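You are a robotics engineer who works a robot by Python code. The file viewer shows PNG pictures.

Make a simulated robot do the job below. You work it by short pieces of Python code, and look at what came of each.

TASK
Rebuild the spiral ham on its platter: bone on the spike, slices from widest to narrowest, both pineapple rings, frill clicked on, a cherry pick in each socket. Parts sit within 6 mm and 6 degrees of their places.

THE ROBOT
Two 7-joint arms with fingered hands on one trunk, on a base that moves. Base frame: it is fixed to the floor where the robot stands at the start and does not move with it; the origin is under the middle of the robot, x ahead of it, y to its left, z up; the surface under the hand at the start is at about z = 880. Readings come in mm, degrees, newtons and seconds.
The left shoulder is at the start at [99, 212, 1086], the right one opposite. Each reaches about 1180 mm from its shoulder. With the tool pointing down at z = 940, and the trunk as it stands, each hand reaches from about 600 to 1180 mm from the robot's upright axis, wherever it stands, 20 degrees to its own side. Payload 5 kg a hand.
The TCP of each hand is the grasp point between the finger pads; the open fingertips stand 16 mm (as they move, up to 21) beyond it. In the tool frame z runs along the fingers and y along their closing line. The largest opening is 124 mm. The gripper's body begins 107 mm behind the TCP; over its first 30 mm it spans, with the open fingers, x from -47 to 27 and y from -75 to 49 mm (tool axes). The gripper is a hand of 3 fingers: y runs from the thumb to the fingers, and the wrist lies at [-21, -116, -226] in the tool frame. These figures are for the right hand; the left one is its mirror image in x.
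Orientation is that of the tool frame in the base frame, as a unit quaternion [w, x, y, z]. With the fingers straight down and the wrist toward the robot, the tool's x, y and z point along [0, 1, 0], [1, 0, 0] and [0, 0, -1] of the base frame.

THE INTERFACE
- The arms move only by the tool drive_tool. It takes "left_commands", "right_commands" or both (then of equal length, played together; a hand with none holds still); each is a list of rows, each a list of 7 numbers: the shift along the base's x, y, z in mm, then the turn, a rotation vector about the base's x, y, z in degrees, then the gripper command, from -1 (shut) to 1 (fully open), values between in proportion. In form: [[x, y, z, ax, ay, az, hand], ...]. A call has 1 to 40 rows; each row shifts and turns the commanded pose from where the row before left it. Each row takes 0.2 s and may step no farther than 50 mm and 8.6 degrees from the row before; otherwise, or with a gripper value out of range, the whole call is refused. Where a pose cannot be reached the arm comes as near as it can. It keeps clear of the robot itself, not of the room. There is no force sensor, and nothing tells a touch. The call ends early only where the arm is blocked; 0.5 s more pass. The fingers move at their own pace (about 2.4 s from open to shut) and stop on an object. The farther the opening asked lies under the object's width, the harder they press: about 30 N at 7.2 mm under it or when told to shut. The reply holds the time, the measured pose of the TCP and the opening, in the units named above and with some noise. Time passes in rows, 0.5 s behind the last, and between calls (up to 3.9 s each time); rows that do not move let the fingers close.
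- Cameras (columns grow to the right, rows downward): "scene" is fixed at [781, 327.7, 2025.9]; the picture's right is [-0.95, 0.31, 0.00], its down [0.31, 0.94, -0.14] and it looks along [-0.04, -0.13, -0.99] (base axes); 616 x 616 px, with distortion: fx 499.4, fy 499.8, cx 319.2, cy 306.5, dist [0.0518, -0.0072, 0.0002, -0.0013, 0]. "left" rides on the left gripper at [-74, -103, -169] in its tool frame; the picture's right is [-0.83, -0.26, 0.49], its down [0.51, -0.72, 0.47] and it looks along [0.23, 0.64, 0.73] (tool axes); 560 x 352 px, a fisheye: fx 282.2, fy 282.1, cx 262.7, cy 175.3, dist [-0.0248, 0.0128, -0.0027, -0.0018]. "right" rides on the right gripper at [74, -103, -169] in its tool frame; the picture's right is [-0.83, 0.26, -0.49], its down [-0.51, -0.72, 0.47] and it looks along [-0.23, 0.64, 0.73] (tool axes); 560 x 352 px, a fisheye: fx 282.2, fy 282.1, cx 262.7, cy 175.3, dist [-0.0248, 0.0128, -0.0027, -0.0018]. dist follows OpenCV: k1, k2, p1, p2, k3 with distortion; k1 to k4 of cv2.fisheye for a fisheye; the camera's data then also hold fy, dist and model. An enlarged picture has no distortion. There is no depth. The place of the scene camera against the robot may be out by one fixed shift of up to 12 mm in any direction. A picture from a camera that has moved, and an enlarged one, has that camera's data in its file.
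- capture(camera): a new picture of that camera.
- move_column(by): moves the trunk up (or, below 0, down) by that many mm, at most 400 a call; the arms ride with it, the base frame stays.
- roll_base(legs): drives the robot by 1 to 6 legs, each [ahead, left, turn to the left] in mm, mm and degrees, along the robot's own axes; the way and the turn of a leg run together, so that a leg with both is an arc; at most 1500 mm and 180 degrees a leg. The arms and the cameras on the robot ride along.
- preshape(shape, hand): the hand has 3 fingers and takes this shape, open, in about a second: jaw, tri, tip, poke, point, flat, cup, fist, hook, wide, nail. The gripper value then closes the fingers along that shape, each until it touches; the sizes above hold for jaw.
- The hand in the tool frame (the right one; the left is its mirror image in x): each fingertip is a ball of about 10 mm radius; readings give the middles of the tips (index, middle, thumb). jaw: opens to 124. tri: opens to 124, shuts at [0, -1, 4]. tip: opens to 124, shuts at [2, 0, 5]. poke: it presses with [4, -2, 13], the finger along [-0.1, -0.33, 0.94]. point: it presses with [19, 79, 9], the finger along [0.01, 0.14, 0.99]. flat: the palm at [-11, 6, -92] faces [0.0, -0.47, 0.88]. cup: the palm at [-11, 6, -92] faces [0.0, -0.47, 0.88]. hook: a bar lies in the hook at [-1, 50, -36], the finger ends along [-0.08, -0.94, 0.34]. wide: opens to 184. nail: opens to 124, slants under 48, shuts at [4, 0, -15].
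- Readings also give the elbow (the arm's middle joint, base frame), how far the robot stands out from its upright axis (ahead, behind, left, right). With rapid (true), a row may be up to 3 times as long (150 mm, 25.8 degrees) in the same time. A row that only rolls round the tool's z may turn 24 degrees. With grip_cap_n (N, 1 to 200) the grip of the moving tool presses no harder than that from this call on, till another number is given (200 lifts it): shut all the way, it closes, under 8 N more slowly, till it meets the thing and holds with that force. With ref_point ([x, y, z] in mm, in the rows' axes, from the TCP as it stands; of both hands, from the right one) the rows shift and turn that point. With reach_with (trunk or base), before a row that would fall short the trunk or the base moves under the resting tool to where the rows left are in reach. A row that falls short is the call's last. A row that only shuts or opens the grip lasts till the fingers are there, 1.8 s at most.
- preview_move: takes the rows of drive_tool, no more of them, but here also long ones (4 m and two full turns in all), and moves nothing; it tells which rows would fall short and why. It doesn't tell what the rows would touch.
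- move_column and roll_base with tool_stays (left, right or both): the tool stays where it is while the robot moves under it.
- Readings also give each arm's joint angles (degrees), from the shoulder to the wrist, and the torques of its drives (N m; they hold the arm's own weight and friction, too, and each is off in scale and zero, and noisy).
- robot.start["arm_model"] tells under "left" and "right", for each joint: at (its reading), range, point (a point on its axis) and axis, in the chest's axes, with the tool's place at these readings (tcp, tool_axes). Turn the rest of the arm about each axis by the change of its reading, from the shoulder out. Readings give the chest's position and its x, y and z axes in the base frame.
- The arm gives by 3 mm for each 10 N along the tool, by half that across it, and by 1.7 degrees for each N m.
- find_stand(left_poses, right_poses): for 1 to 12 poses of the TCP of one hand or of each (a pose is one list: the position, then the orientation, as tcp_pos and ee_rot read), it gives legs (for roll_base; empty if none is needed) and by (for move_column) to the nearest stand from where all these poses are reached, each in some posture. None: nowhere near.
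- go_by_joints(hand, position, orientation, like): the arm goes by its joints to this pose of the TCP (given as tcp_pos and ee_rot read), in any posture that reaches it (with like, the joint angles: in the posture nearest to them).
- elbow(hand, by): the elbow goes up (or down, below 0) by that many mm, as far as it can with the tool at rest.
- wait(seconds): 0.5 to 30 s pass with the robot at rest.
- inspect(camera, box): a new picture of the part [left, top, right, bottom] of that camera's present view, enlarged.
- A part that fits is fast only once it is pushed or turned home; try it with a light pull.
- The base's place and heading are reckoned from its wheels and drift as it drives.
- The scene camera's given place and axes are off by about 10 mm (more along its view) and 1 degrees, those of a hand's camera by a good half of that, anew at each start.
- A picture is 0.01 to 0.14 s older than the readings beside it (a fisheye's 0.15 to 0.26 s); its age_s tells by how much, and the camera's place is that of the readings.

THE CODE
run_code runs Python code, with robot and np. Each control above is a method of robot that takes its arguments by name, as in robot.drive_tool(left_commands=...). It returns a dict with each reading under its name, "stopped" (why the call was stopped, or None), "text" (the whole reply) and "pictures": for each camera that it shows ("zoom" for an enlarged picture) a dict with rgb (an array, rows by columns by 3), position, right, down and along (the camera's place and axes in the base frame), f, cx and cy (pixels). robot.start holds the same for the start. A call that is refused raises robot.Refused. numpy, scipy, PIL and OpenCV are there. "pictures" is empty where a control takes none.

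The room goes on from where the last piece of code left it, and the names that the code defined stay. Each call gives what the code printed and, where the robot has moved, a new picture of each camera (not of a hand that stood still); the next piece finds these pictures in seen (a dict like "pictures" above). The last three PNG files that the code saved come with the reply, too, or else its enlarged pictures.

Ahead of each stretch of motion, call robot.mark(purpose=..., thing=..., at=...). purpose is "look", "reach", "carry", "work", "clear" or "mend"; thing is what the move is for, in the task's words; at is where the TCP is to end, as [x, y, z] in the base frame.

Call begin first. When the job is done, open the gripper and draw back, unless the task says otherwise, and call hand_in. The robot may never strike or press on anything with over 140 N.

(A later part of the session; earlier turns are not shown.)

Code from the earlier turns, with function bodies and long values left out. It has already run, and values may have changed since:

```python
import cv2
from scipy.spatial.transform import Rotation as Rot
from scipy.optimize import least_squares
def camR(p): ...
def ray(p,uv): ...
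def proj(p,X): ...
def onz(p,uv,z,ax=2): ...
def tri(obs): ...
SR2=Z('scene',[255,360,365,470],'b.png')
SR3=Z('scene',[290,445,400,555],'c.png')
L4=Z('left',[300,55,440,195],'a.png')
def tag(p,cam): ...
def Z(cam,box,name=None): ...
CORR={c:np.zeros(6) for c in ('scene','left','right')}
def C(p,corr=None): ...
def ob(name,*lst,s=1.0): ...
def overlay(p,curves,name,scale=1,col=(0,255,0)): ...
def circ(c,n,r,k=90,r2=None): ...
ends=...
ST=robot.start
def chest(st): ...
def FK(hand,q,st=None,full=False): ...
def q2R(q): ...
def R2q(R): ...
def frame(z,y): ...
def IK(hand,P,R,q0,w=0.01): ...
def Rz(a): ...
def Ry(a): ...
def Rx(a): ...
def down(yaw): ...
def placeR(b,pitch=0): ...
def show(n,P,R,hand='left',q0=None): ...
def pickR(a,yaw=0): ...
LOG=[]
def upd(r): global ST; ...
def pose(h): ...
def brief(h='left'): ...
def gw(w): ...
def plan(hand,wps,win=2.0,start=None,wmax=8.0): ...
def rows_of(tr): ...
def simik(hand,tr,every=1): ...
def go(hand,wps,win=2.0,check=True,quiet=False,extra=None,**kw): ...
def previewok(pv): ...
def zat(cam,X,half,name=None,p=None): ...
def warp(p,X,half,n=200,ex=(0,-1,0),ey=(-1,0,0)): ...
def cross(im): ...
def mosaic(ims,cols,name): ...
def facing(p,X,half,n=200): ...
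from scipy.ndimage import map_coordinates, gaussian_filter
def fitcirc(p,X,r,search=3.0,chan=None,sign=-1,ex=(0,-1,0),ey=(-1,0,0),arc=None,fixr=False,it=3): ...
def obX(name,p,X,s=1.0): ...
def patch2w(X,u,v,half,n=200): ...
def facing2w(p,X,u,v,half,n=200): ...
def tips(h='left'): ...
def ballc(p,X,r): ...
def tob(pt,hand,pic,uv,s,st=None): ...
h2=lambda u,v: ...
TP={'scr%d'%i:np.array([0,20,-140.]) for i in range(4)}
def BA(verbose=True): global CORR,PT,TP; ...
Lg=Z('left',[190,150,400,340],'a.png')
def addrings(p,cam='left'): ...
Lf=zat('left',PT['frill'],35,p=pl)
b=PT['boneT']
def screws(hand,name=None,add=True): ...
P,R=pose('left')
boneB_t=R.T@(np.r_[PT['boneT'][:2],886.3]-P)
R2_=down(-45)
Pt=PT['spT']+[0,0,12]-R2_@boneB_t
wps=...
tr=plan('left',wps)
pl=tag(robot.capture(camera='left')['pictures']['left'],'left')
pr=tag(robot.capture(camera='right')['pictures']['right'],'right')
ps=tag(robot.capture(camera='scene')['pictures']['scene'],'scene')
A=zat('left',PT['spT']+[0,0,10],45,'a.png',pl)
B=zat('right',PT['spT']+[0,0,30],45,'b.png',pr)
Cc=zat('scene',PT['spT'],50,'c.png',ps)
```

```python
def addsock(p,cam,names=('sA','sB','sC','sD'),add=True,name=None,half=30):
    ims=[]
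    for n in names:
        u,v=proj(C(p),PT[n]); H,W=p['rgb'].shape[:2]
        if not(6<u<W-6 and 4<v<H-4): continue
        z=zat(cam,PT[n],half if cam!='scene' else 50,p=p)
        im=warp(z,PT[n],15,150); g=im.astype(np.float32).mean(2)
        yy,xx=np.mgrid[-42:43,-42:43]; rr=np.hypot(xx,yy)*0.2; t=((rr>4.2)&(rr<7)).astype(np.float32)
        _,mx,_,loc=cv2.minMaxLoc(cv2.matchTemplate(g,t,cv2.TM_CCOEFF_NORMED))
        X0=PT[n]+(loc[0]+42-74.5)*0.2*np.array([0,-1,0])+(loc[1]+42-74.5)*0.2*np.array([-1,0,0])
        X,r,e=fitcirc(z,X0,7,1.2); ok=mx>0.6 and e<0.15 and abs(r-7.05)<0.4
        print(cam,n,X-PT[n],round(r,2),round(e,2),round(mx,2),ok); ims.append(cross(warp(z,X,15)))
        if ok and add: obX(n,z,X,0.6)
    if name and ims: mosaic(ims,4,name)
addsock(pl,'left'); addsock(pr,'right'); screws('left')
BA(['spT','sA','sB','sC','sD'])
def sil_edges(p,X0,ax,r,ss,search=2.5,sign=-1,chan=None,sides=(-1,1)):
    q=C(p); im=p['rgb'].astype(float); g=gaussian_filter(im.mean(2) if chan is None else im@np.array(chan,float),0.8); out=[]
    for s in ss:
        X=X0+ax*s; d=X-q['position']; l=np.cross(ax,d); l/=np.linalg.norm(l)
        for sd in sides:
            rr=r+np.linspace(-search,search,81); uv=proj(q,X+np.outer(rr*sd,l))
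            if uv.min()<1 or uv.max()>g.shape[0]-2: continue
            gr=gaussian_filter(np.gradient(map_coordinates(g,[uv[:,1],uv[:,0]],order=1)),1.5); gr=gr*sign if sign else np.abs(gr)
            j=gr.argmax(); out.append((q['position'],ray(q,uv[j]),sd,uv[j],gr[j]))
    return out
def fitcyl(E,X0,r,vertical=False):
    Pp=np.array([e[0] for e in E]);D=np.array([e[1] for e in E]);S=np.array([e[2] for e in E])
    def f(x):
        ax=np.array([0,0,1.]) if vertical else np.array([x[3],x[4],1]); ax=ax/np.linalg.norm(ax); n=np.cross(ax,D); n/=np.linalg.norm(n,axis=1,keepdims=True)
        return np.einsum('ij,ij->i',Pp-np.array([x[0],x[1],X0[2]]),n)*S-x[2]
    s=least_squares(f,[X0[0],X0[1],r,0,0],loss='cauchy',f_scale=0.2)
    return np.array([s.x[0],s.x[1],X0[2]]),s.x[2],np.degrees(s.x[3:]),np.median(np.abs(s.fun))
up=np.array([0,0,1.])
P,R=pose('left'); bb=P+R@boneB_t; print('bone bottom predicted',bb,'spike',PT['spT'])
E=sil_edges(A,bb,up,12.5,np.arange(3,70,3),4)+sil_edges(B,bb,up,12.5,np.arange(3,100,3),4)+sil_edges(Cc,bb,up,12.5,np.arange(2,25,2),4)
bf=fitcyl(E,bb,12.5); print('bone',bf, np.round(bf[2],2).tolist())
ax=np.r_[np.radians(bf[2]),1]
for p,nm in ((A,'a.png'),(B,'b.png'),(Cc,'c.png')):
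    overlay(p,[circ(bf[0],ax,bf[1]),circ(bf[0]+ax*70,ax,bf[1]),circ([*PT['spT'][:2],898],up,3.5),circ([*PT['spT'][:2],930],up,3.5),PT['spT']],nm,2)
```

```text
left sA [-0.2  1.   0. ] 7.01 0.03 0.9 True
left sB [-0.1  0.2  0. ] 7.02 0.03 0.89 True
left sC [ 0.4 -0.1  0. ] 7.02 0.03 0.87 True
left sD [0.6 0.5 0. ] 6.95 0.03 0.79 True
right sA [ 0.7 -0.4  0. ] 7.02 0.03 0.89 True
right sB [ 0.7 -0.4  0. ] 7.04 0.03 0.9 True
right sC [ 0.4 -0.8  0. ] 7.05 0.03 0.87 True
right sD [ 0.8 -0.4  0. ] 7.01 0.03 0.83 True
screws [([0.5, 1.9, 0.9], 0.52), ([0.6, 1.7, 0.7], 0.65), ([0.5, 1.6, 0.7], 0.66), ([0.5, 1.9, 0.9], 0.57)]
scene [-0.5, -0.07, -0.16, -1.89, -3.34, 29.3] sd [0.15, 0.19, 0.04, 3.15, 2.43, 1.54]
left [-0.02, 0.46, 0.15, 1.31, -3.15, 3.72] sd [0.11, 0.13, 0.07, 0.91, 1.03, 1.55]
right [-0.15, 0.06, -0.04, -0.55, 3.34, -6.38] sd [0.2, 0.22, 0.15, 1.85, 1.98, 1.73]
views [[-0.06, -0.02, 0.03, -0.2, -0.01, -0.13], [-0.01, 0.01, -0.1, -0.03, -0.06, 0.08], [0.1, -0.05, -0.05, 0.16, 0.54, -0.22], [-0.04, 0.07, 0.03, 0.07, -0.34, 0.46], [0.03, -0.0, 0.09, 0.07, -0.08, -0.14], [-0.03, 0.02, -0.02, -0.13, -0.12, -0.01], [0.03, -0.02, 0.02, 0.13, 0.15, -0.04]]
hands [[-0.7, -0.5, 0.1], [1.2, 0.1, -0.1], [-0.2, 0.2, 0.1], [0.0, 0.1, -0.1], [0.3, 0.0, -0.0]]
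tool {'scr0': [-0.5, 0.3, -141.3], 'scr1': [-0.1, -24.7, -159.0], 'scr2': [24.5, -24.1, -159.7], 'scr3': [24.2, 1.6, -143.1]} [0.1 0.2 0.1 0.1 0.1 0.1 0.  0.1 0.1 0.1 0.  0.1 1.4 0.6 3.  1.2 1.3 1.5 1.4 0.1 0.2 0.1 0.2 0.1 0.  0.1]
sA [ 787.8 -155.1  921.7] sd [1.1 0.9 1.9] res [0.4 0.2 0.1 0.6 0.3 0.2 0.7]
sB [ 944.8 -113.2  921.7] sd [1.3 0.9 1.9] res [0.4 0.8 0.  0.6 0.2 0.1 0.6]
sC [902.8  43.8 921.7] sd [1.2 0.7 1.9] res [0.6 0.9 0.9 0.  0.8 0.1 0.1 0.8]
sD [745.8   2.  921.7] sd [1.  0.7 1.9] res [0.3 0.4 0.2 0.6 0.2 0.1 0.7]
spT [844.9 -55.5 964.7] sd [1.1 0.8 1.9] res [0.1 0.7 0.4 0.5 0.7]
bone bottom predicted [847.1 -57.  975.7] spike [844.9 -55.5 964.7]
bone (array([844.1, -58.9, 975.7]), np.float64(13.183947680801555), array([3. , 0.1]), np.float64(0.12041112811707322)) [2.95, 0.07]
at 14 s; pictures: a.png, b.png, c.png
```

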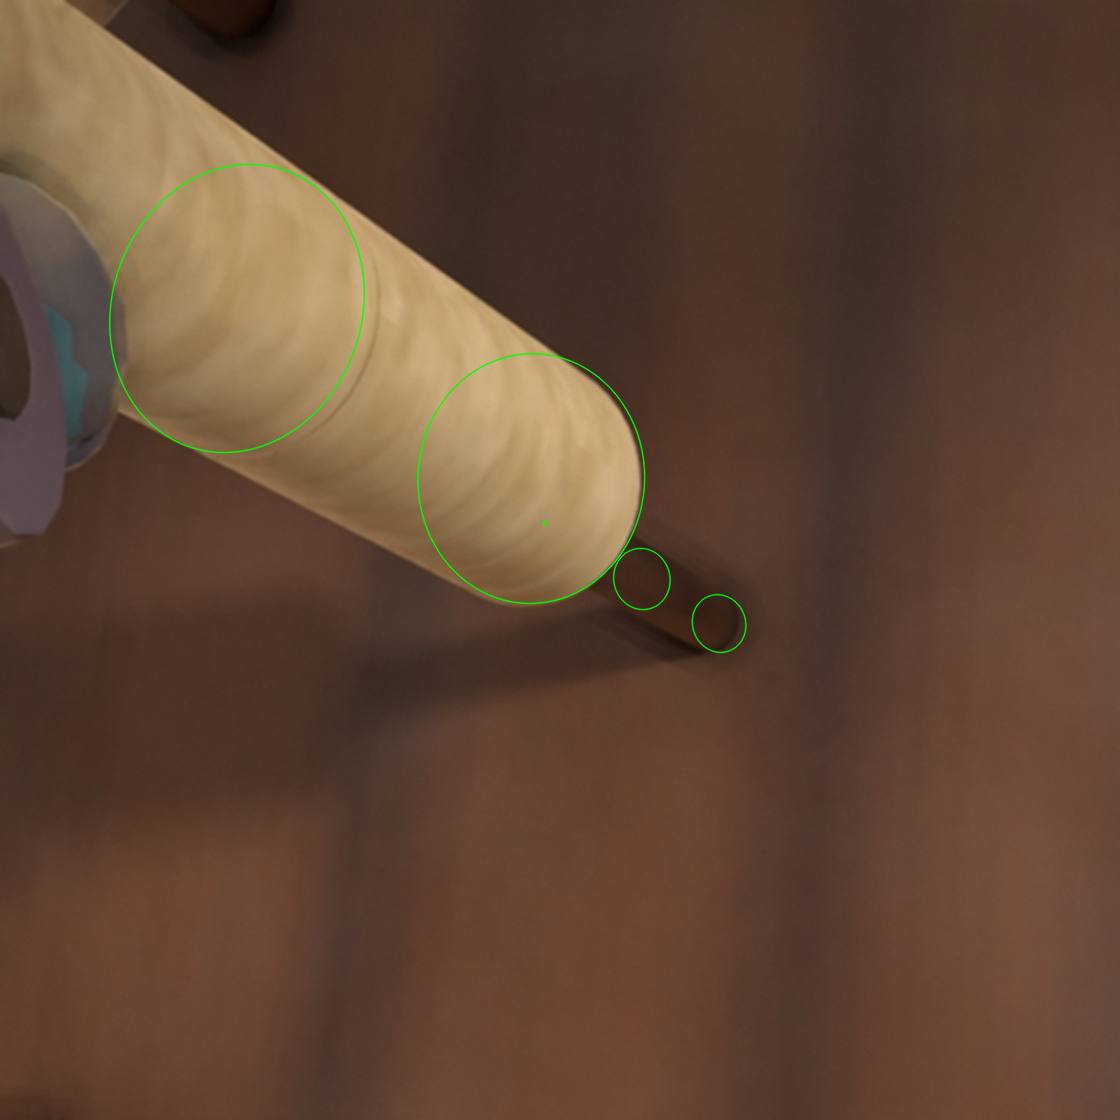

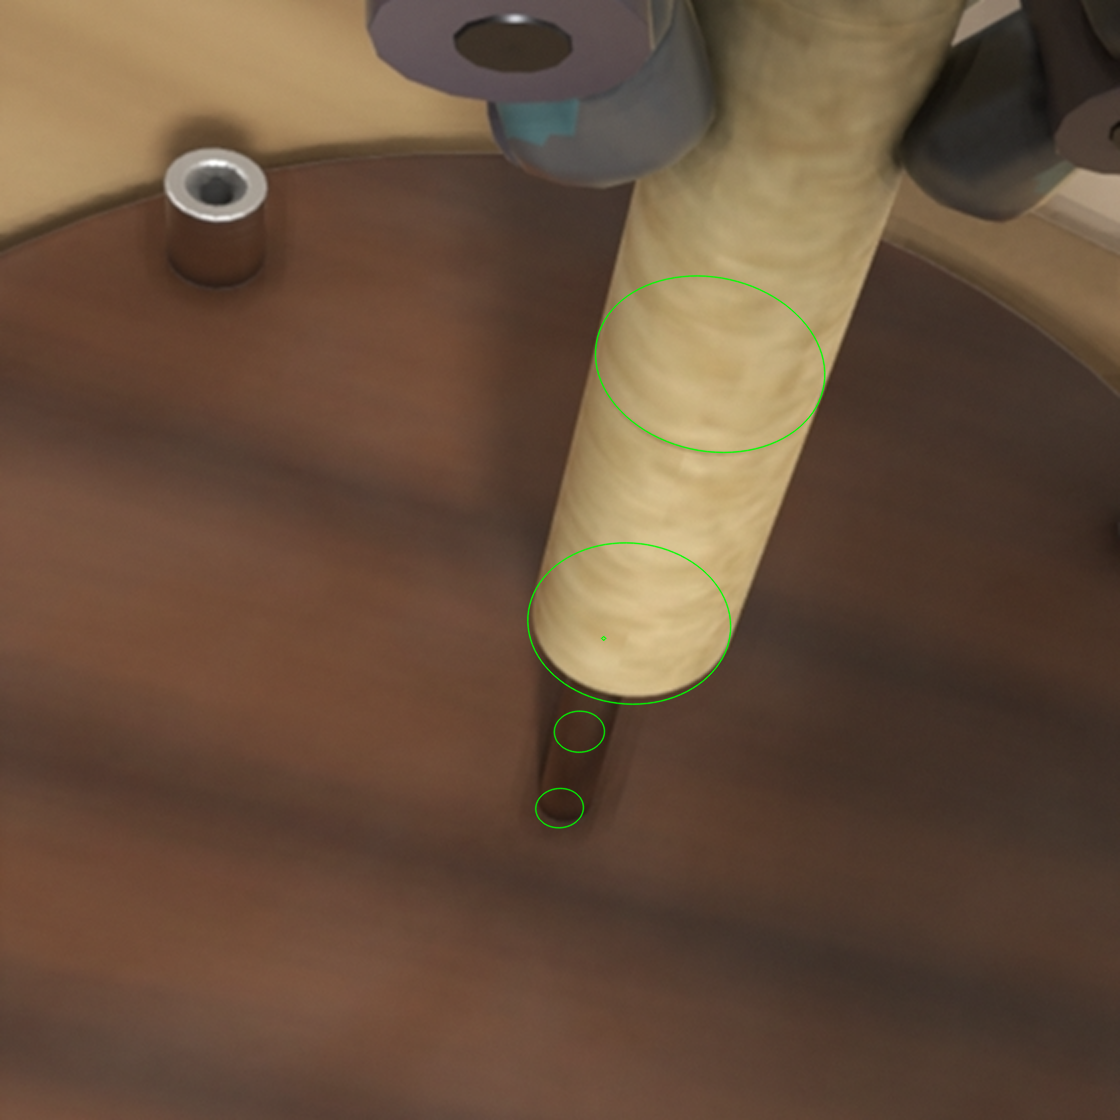

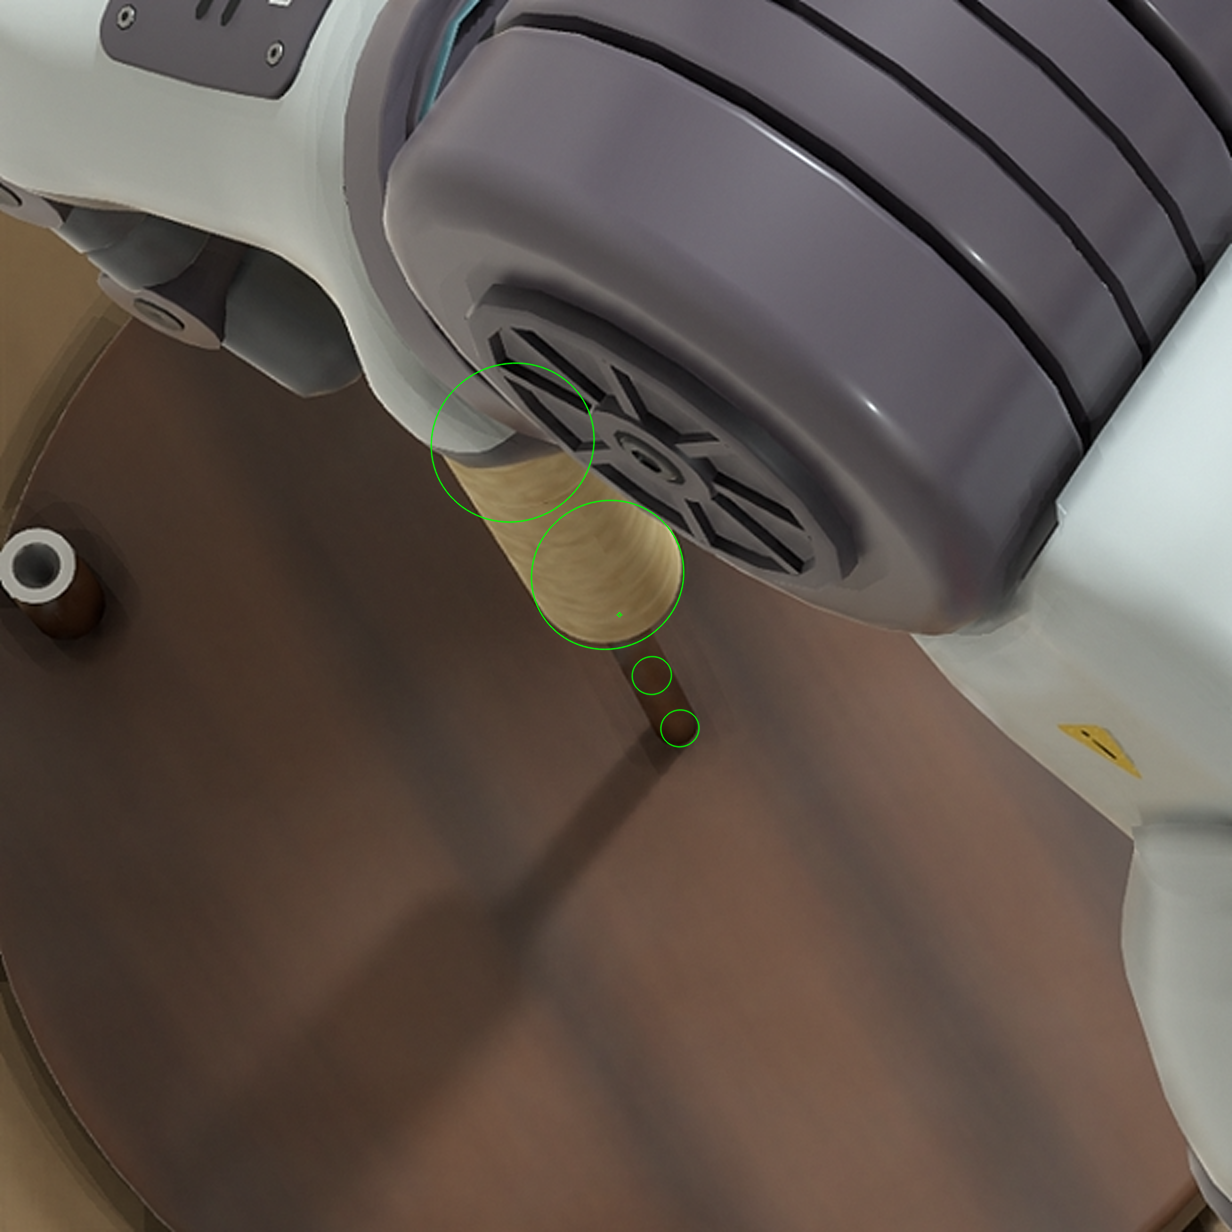

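```python
def C(p,corr=None):
    c=(corr or CORR)[p['cam']]+p.get('fix',0); R=camR(p); q=dict(p)
    R2_=Rot.from_rotvec(np.radians(c[:3])).as_matrix()@R
    q['right'],q['down'],q['along']=R2_; q['position']=p['position']+R.T@c[3:]
    return q
def findsock(z,n):
    im=warp(z,PT[n],15,150); g=im.astype(np.float32).mean(2)
    yy,xx=np.mgrid[-42:43,-42:43]; rr=np.hypot(xx,yy)*0.2; t=((rr>4.2)&(rr<7)).astype(np.float32)
    _,mx,_,loc=cv2.minMaxLoc(cv2.matchTemplate(g,t,cv2.TM_CCOEFF_NORMED))
    X0=PT[n]+(loc[0]+42-74.5)*0.2*np.array([0,-1,0])+(loc[1]+42-74.5)*0.2*np.array([-1,0,0])
    X,r,e=fitcirc(z,X0,7,1.2); return X,(mx>0.6 and e<0.15 and abs(r-7.05)<0.4)
def localize(cam,names=('sA','sB','sC','sD'),verbose=True):
    """new picture whose pose is tied to the sockets it sees"""
    p=tag(robot.capture(camera=cam)['pictures'][cam],cam); obs=[]
    for n in names:
        u,v=proj(C(p),PT[n]); H,W=p['rgb'].shape[:2]
        if not(6<u<W-6 and 4<v<H-4): continue
        z=zat(cam,PT[n],30 if cam!='scene' else 50,p=p); X,ok=findsock(z,n)
        if ok: obs.append((n,z,proj(C(z),X)))
    def f(x):
        r=list(x[:3]/0.1)+list(x[3:]/0.6)
        for n,z,uv in obs:
            q=C(dict(z,fix=x)); r+=list(np.cross(PT[n]-q['position'],ray(q,uv))/0.15)
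        return r
    s=least_squares(f,np.zeros(6)); p['fix']=s.x
    if verbose: print(cam,'tied to',[o[0] for o in obs],np.round(s.x,2).tolist(),'res',np.round(np.abs(s.fun[6:]).max()*0.15,2) if obs else None)
    return p
_zat=zat
def zat(cam,X,half,name=None,p=None):
    z=_zat(cam,X,half,name,p)
    if p is not None and 'fix' in p: z['fix']=p['fix']
    return z
pl=localize('left');pr=localize('right');ps=localize('scene')
for z,p in((A,pl),(B,pr),(Cc,ps)): z['fix']=p['fix']
def rim_edges(p,X0,nrm,r,arc,search=3,sign=-1,chan=None,step=4):
    """edge points near a circle; arc in degrees about the direction from the centre toward the camera"""
    q=C(p); im=p['rgb'].astype(float); g=gaussian_filter(im.mean(2) if chan is None else im@np.array(chan,float),0.8); out=[]
    nrm=np.array(nrm,float)/np.linalg.norm(nrm); a=q['position']-X0; a-=nrm*(a@nrm); a/=np.linalg.norm(a); b=np.cross(nrm,a)
    for t in np.radians(np.arange(arc[0],arc[1]+.1,step)):
        rr=r+np.linspace(-search,search,81); uv=proj(q,X0+np.outer(rr,np.cos(t)*a+np.sin(t)*b))
        if uv.min()<1 or uv.max()>g.shape[0]-2: continue
        gr=gaussian_filter(np.gradient(map_coordinates(g,[uv[:,1],uv[:,0]],order=1)),1.5); gr=gr*sign if sign else np.abs(gr)
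        j=gr.argmax(); out.append((q['position'],ray(q,uv[j]),0,uv[j],gr[j]))
    return out
def rimres(Pp,D,c,n,r):
    t=((c-Pp)@n)/(D@n); return (np.linalg.norm(Pp+D*t[:,None]-c,axis=1)-r)*np.abs(D@n)**0.5
def arr(E): return np.array([e[0] for e in E]),np.array([e[1] for e in E]),np.array([e[2] for e in E])
def fitbone(Es,Er,c0,r0=13):
    Ps,Ds,S=arr(Es);Pr,Dr,_=arr(Er)
    def f(x):
        ax=np.r_[np.radians(x[3:5]),1];ax/=np.linalg.norm(ax); n=np.cross(ax,Ds); n/=np.linalg.norm(n,axis=1,keepdims=True)
        return np.r_[np.einsum('ij,ij->i',Ps-x[:3],n)*S-x[5],rimres(Pr,Dr,x[:3],ax,x[5])]
    s=least_squares(f,[*c0,0,0,r0],loss='cauchy',f_scale=0.15); return s.x,np.median(np.abs(s.fun))
c0=np.array([845.5,-58,977]);ax=up
for it in range(2):
    Es=sil_edges(A,c0,ax,13,np.arange(3,80,3),2)+sil_edges(B,c0,ax,13,np.arange(3,100,3),2)+sil_edges(Cc,c0,ax,13,np.arange(3,45,3),2,sides=(1,))+sil_edges(Cc,c0,ax,13,np.arange(3,45,3),2,sides=(-1,))
    Er=rim_edges(A,c0,ax,13,(-80,80))+rim_edges(B,c0,ax,13,(-80,80))+rim_edges(Cc,c0,ax,13,(-70,70))
    x,e=fitbone(Es,Er,c0); c0=x[:3]; ax=np.r_[np.radians(x[3:5]),1]; print(np.round(x,2).tolist(),e)
print('socket centre',np.mean([PT[n] for n in('sA','sB','sC','sD')],0),PT['spT'])
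```

```text
left tied to ['sA', 'sB', 'sC', 'sD'] [0.05, -0.0, 0.11, -0.01, -0.21, -0.19] res 0.11
right tied to ['sA', 'sB', 'sC', 'sD'] [0.01, 0.03, -0.02, 0.09, 0.27, -0.41] res 0.1
scene tied to ['sB', 'sC'] [0.0, 0.0, -0.0, -0.01, 0.0, 0.01] res 0.0
[843.8, -58.91, 978.26, 2.02, -0.12, 13.07] 0.08736067877692058
[843.79, -58.92, 978.29, 2.03, -0.11, 13.08] 0.08931005272770969
socket centre [845.3 -55.6 921.7] [844.9 -55.5 964.7]
at 14 s; pictures: 117_zoom.png, 118_zoom.png, 119_zoom.png
```

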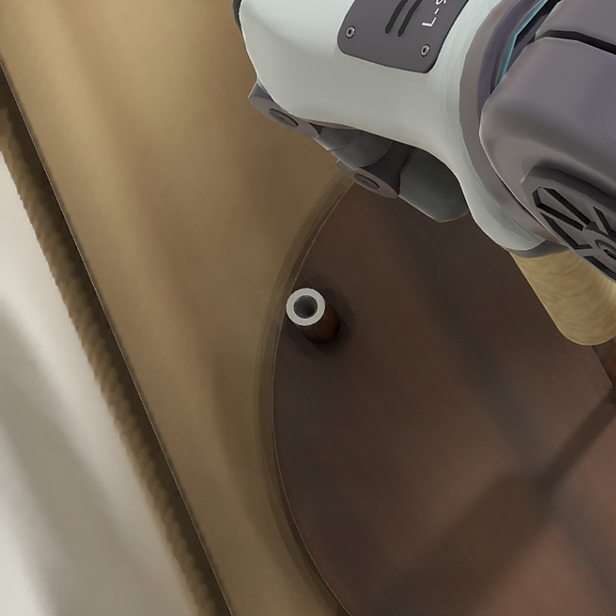

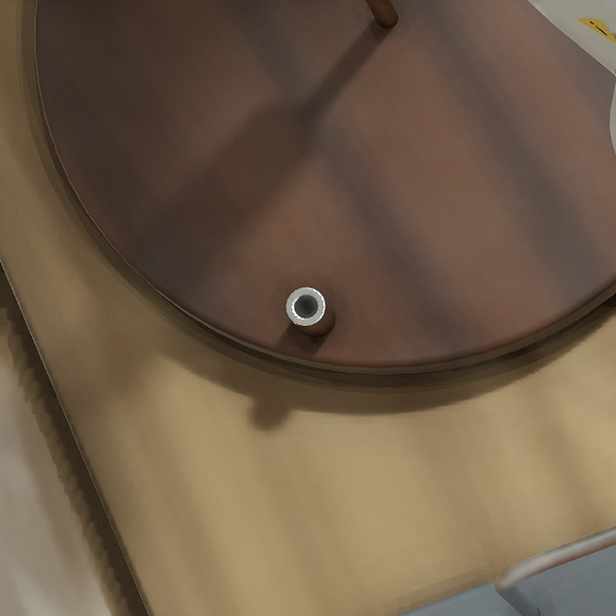

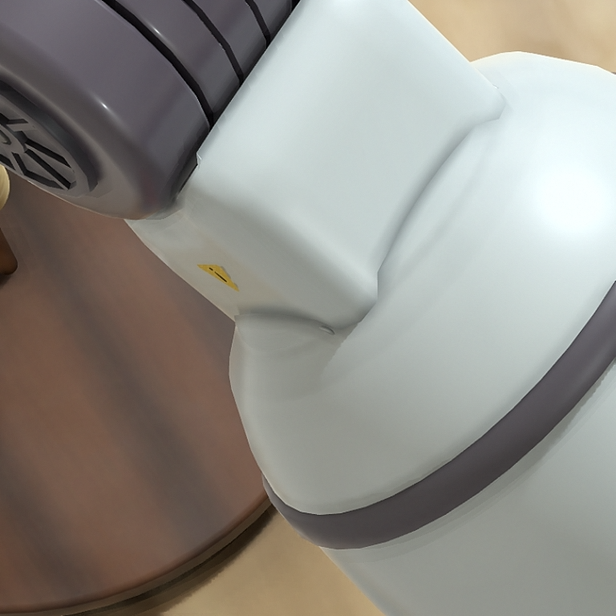

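```python
AX=np.array([845.2,-55.6])
P,R=pose('left'); bt=R.T@(c0-P); Rn=Ry(-1.7)@R
def at_b(z): return np.r_[AX,z]-Rn@bt
robot.mark(purpose='carry',thing='bone',at=at_b(901).tolist())
go('left',[(at_b(971),Rn,-1,4),(at_b(962),Rn,-1,6),(at_b(940),Rn,-1,9)])
def measure_bone(c0,ax=up):
    pl=localize('left');pr=localize('right');ps=localize('scene',('sB','sC'))
    A=zat('left',c0+[0,0,20],45,None,pl);B=zat('right',c0+[0,0,40],45,None,pr);Cc=zat('scene',c0,50,None,ps)
    for it in range(3):
        Es=sil_edges(A,c0,ax,13,np.arange(3,80,3),2.5)+sil_edges(B,c0,ax,13,np.arange(3,100,3),2.5)+sil_edges(Cc,c0,ax,13,np.arange(3,45,3),2)
        Er=rim_edges(A,c0,ax,13,(-80,80))+rim_edges(B,c0,ax,13,(-80,80))+rim_edges(Cc,c0,ax,13,(-70,70))
        x,e=fitbone(Es,Er,c0); c0=x[:3]; ax=np.r_[np.radians(x[3:5]),1]
    print('bone',np.round(x,2).tolist(),e)
    for p,nm in ((A,'a.png'),(B,'b.png'),(Cc,'c.png')): overlay(p,[circ(c0,ax,x[5]),circ([*AX,901],up,3.5)],nm,1)
    return c0,ax
P,R=pose('left'); print('expected',P+R@bt)
c1,ax1=measure_bone(P+R@bt)
```

```text
9 rows
t 15.7 stopped None left [ 841.7  -53.5 1077.1] z [0.03, 0.001, -1.0] y [0.707, -0.707, 0.02] w 16.1
  q [97.4, 17.2, -46.3, 87.0, 57.0, -85.5, 6.5] elbow [519.9, 328.3, 1075.3] chest [59.1, 1.5, 1229.2] base [1.5, 0.2, -0.1]
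expected [845.5 -54.  938.1]
left tied to ['sA', 'sB', 'sC'] [-0.07, -0.0, -0.09, -0.33, -0.79, -0.87] res 0.12
right tied to ['sA', 'sB', 'sC', 'sD'] [0.0, 0.05, -0.02, 0.1, 0.26, -0.47] res 0.1
scene tied to ['sB', 'sC'] [0.0, 0.0, -0.0, -0.01, 0.0, 0.01] res 0.0
bone [845.51, -54.9, 938.77, -0.51, -0.19, 13.05] 0.052285736466732166
at 16 s; pictures: scene, left, a.png, b.png, c.png
```

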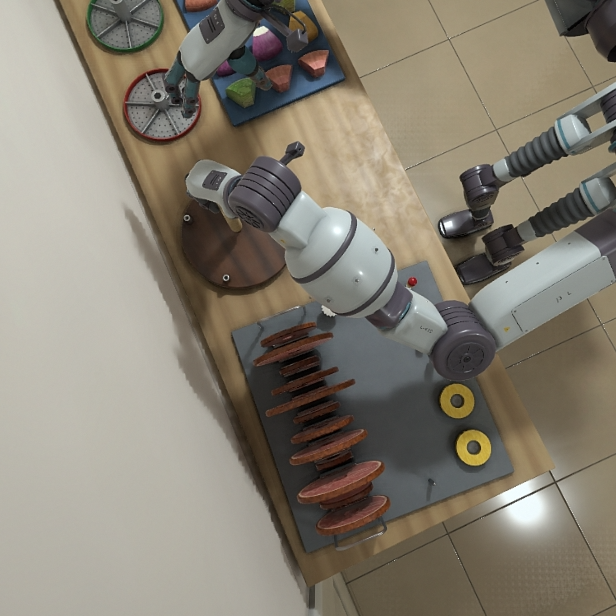

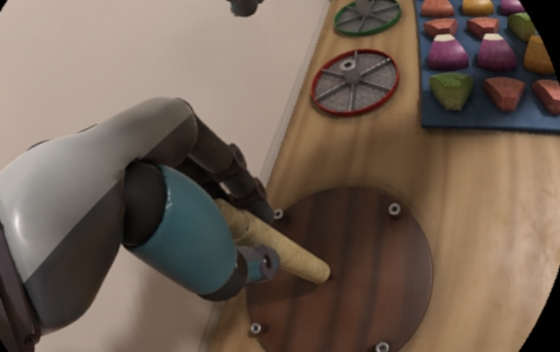

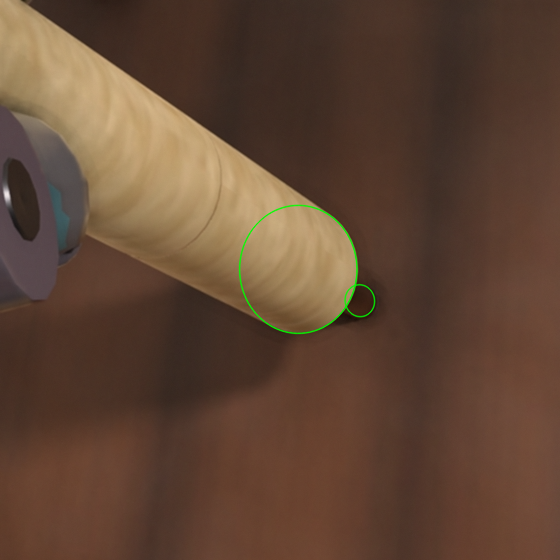

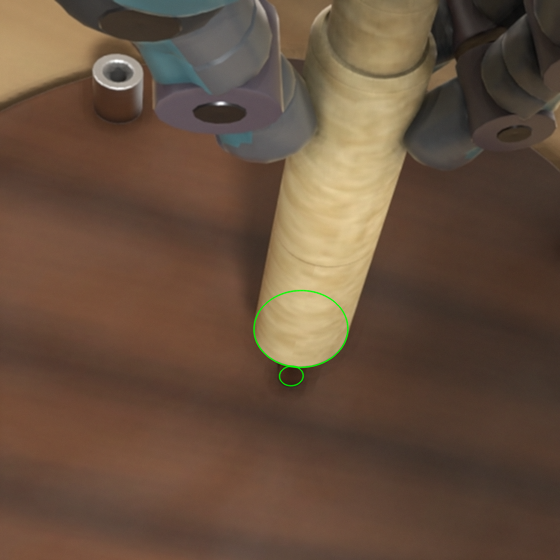

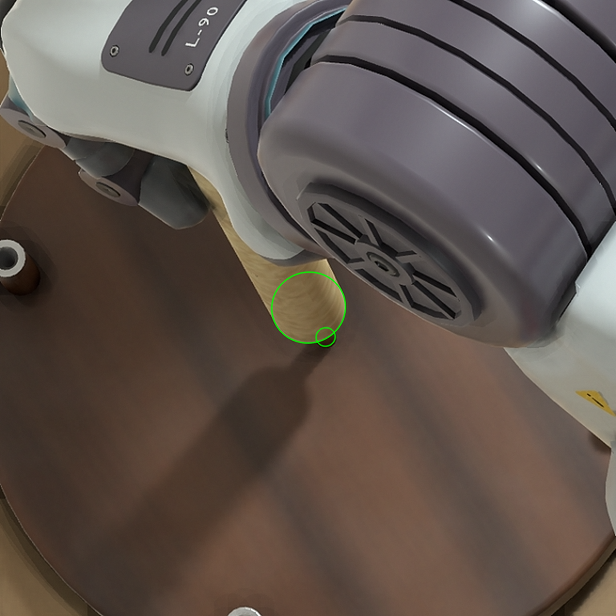

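```python
P,R=pose('left')
go('left',[(P+[0.6,-0.4,-32],R,-1,12),(P+[0.8,-0.5,-41.5],R,-1,4)])
P,R=pose('left'); print('expected',P+R@bt, ST['left_joint torques'],LOG[-2]['left_joint torques'])
c1,ax1=measure_bone(np.r_[AX,901.])
```

```text
8 rows
t 17.6 stopped None left [ 841.4  -54.  1039.7] z [0.032, 0.0, -0.999] y [0.707, -0.707, 0.023] w 15.6
  q [94.4, 17.7, -47.0, 87.5, 55.4, -83.0, 5.9] elbow [508.8, 333.9, 1052.7] chest [57.0, 0.9, 1228.3] base [1.5, 0.2, -0.1]
expected [845.6 -54.7 900.8] [43.72, 0.16, 12.51, 6.28, -0.11, 0.28, -0.14] [50.19, -0.7, 16.13, 8.11, -0.14, 1.32, 0.04]
left tied to ['sA', 'sC'] [0.01, -0.14, -0.04, 0.76, 0.09, -0.56] res 0.08
right tied to ['sA', 'sB', 'sD'] [0.07, 0.07, 0.03, -0.62, 0.56, 0.21] res 0.14
scene tied to ['sB', 'sC'] [0.0, 0.0, -0.0, -0.0, 0.0, -0.0] res 0.0
bone [845.63, -55.46, 900.05, -0.15, 0.39, 13.05] 0.05067405661921189
at 18 s; pictures: scene, left, a.png, b.png, c.png
```

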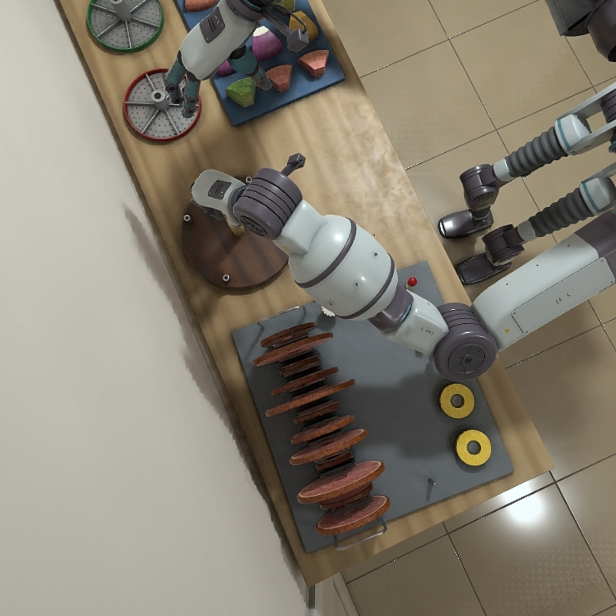

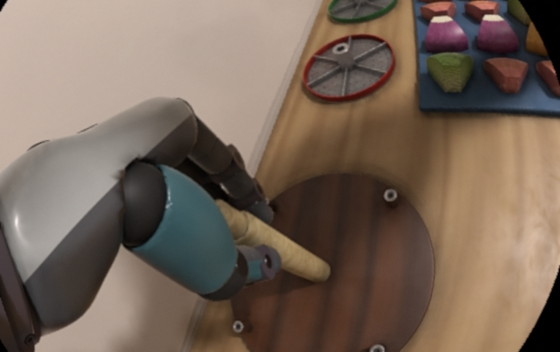

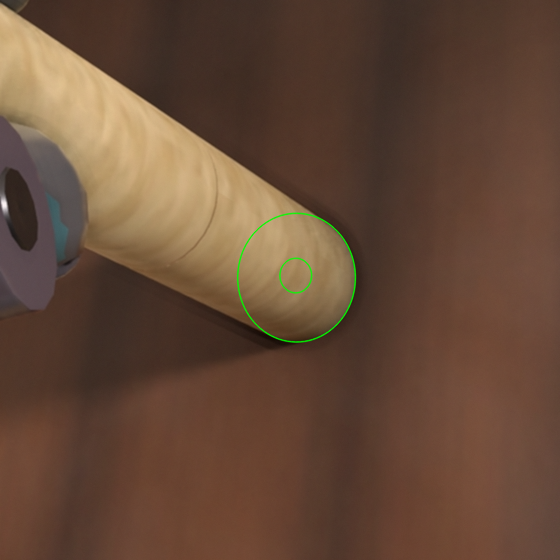

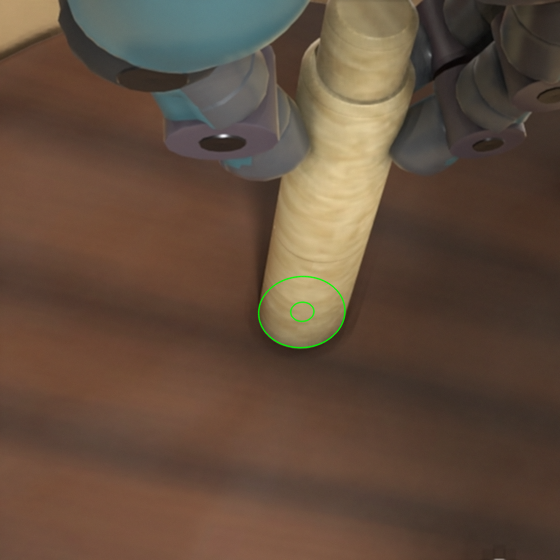

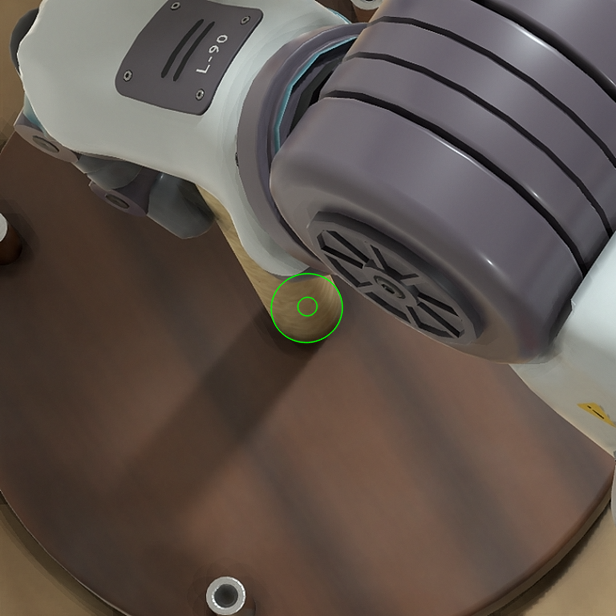

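```python
addsock(tag(robot.capture(camera='left')['pictures']['left'],'left'),'left'); screws('left')
FIXZ=[('m1',886,6)]
BA(['m1','m2','hf1','ring1','sA','sB','sC','sD','frill','ch0','boneT'])
zm=PT['m1'][2]
SL=[]
for p,a,b in ends:
    R=60
    for _ in range(8):
        A_=onz(C(p),a,zm+R);B_=onz(C(p),b,zm+R);R=np.linalg.norm(A_-B_)/2
    c=(A_+B_)/2; SL.append((c,R)); print(c,round(2*R,1),'yaw',round(np.degrees(np.arctan2(*(A_-B_)[[1,0]])),1))
cs=np.array([c for c,R in SL]); k=np.polyfit(cs[:,1],cs[:,0],1); print('rack line',k,np.degrees(k[0]))
nrm=np.array([k[0],1,0]);nrm/=np.linalg.norm(nrm)
cur=[]
for c,R in SL:
    for s in(-1,1): cur.append(circ(c+nrm*5.5*s,nrm,R))
overlay(L4,cur,'a.png',2); overlay(SR2,cur,'b.png',2); overlay(SR3,cur,'c.png',2)
```

```text
left sA [ 1.8 -0.   0. ] 7.01 0.03 0.9 True
left sB [ 1.4 -0.7  0. ] 6.0 0.29 0.3 False
left sC [1.6 0.4 0. ] 7.05 0.03 0.87 True
screws [([1.2, 0.7, -0.0], 0.86), ([1.2, 0.4, -0.3], 0.81), ([1.2, 0.3, -0.3], 0.71), ([1.2, 0.3, -0.3], 0.66)]
scene [-0.62, -0.15, -0.15, -3.24, -1.62, 29.0] sd [0.13, 0.17, 0.04, 2.87, 2.23, 1.47]
left [-0.05, 0.5, 0.16, 1.57, -3.35, 2.44] sd [0.11, 0.12, 0.07, 0.91, 0.99, 1.54]
right [-0.17, 0.08, -0.02, -0.08, 3.0, -7.21] sd [0.2, 0.22, 0.15, 1.83, 1.96, 1.72]
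views [[-0.06, -0.01, 0.03, -0.28, -0.0, -0.1], [-0.01, 0.02, -0.09, -0.08, -0.05, 0.11], [0.08, -0.03, -0.05, 0.1, 0.48, -0.13], [-0.05, 0.09, 0.04, 0.03, -0.38, 0.5], [0.01, -0.11, -0.02, 0.38, 0.03, -0.3], [0.03, 0.03, 0.09, -0.05, -0.08, -0.05], [-0.03, 0.02, -0.02, -0.13, -0.12, -0.01], [0.03, -0.02, 0.02, 0.13, 0.15, -0.04]]
hands [[-0.8, -0.6, 0.1], [0.8, -0.0, -0.1], [-0.4, 0.1, 0.2], [0.7, 0.2, -0.0], [-0.2, 0.0, -0.0], [0.3, -0.0, -0.0]]
tool {'scr0': [0.1, 0.6, -140.9], 'scr1': [0.4, -24.3, -158.8], 'scr2': [25.0, -23.7, -159.5], 'scr3': [24.6, 2.0, -143.0]} [0.1 0.2 0.1 0.1 0.1 0.1 0.  0.1 0.2 0.1 0.  0.1 1.7 0.8 3.3 1.4 1.5 1.3 1.6 0.1 0.2 0.1 0.1 0.  0.  0.1 0.1 0.1 0.1 0.1]
boneT [ 622.2  592.5 1073.3] sd [0.9 0.7 1.8] res [0.1 0. ]
ch0 [524.4 185.  950.4] sd [0.8 0.6 1.8] res [0.2 0.2 0.3 0.1]
frill [703.4 177.6 927.1] sd [0.9 0.6 2. ] res [0.2 0.8 0.6]
hf1 [862.  169.9 891. ] sd [1.3 1.  2.2] res [0.6 1.3]
m1 [463.3 142.1 890.9] sd [1.1 1.  2.2] res [0.4 0.6]
m2 [930.2 155.9 890.9] sd [1.5 1.1 2.2] res [1.  2.3]
ring1 [512.3 453.5 906. ] sd [0.9 0.6 1.8] res [0.2 0.1 0.2 0.1]
sA [ 787.5 -154.9  923.2] sd [1.  0.8 1.9] res [0.3 0.3 0.3 0.6 0.2 0.3 0.7 0.1]
sB [ 944.3 -113.   923.2] sd [1.2 0.8 1.9] res [0.4 0.8 0.1 0.6 0.2 0.1 0.6]
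sC [902.3  43.8 923.2] sd [1.1 0.6 1.8] res [0.6 0.8 1.  0.  0.8 0.1 0.1 0.8 0. ]
sD [745.4   2.  923.2] sd [0.9 0.6 1.8] res [0.3 0.5 0.2 0.6 0.2 0.1 0.7]
[809.4 208.7 952.5] 123.1 yaw 0.5
[808.8 243.4 977.2] 172.5 yaw 1.4
[807.7 277.6 936. ] 90.2 yaw 0.4
[806.8 311.6 963.3] 144.8 yaw 1.0
[805.9 346.  985.5] 189.1 yaw 1.2
[804.4 380.  942.2] 102.5 yaw 0.7
[803.5 414.1 958.6] 135.3 yaw 1.1
[802.9 448.4 971.9] 161.9 yaw -0.2
[801.5 482.5 929.6] 77.3 yaw -0.6
[800.9 518.3 981.1] 180.4 yaw 0.7
[799.1 550.6 947.9] 114.0 yaw 0.7
[798.4 585.5 968.5] 155.1 yaw 0.5
rack line [ -0. 816.] -1.7107766241062354
at 18 s; pictures: a.png, b.png, c.png
```

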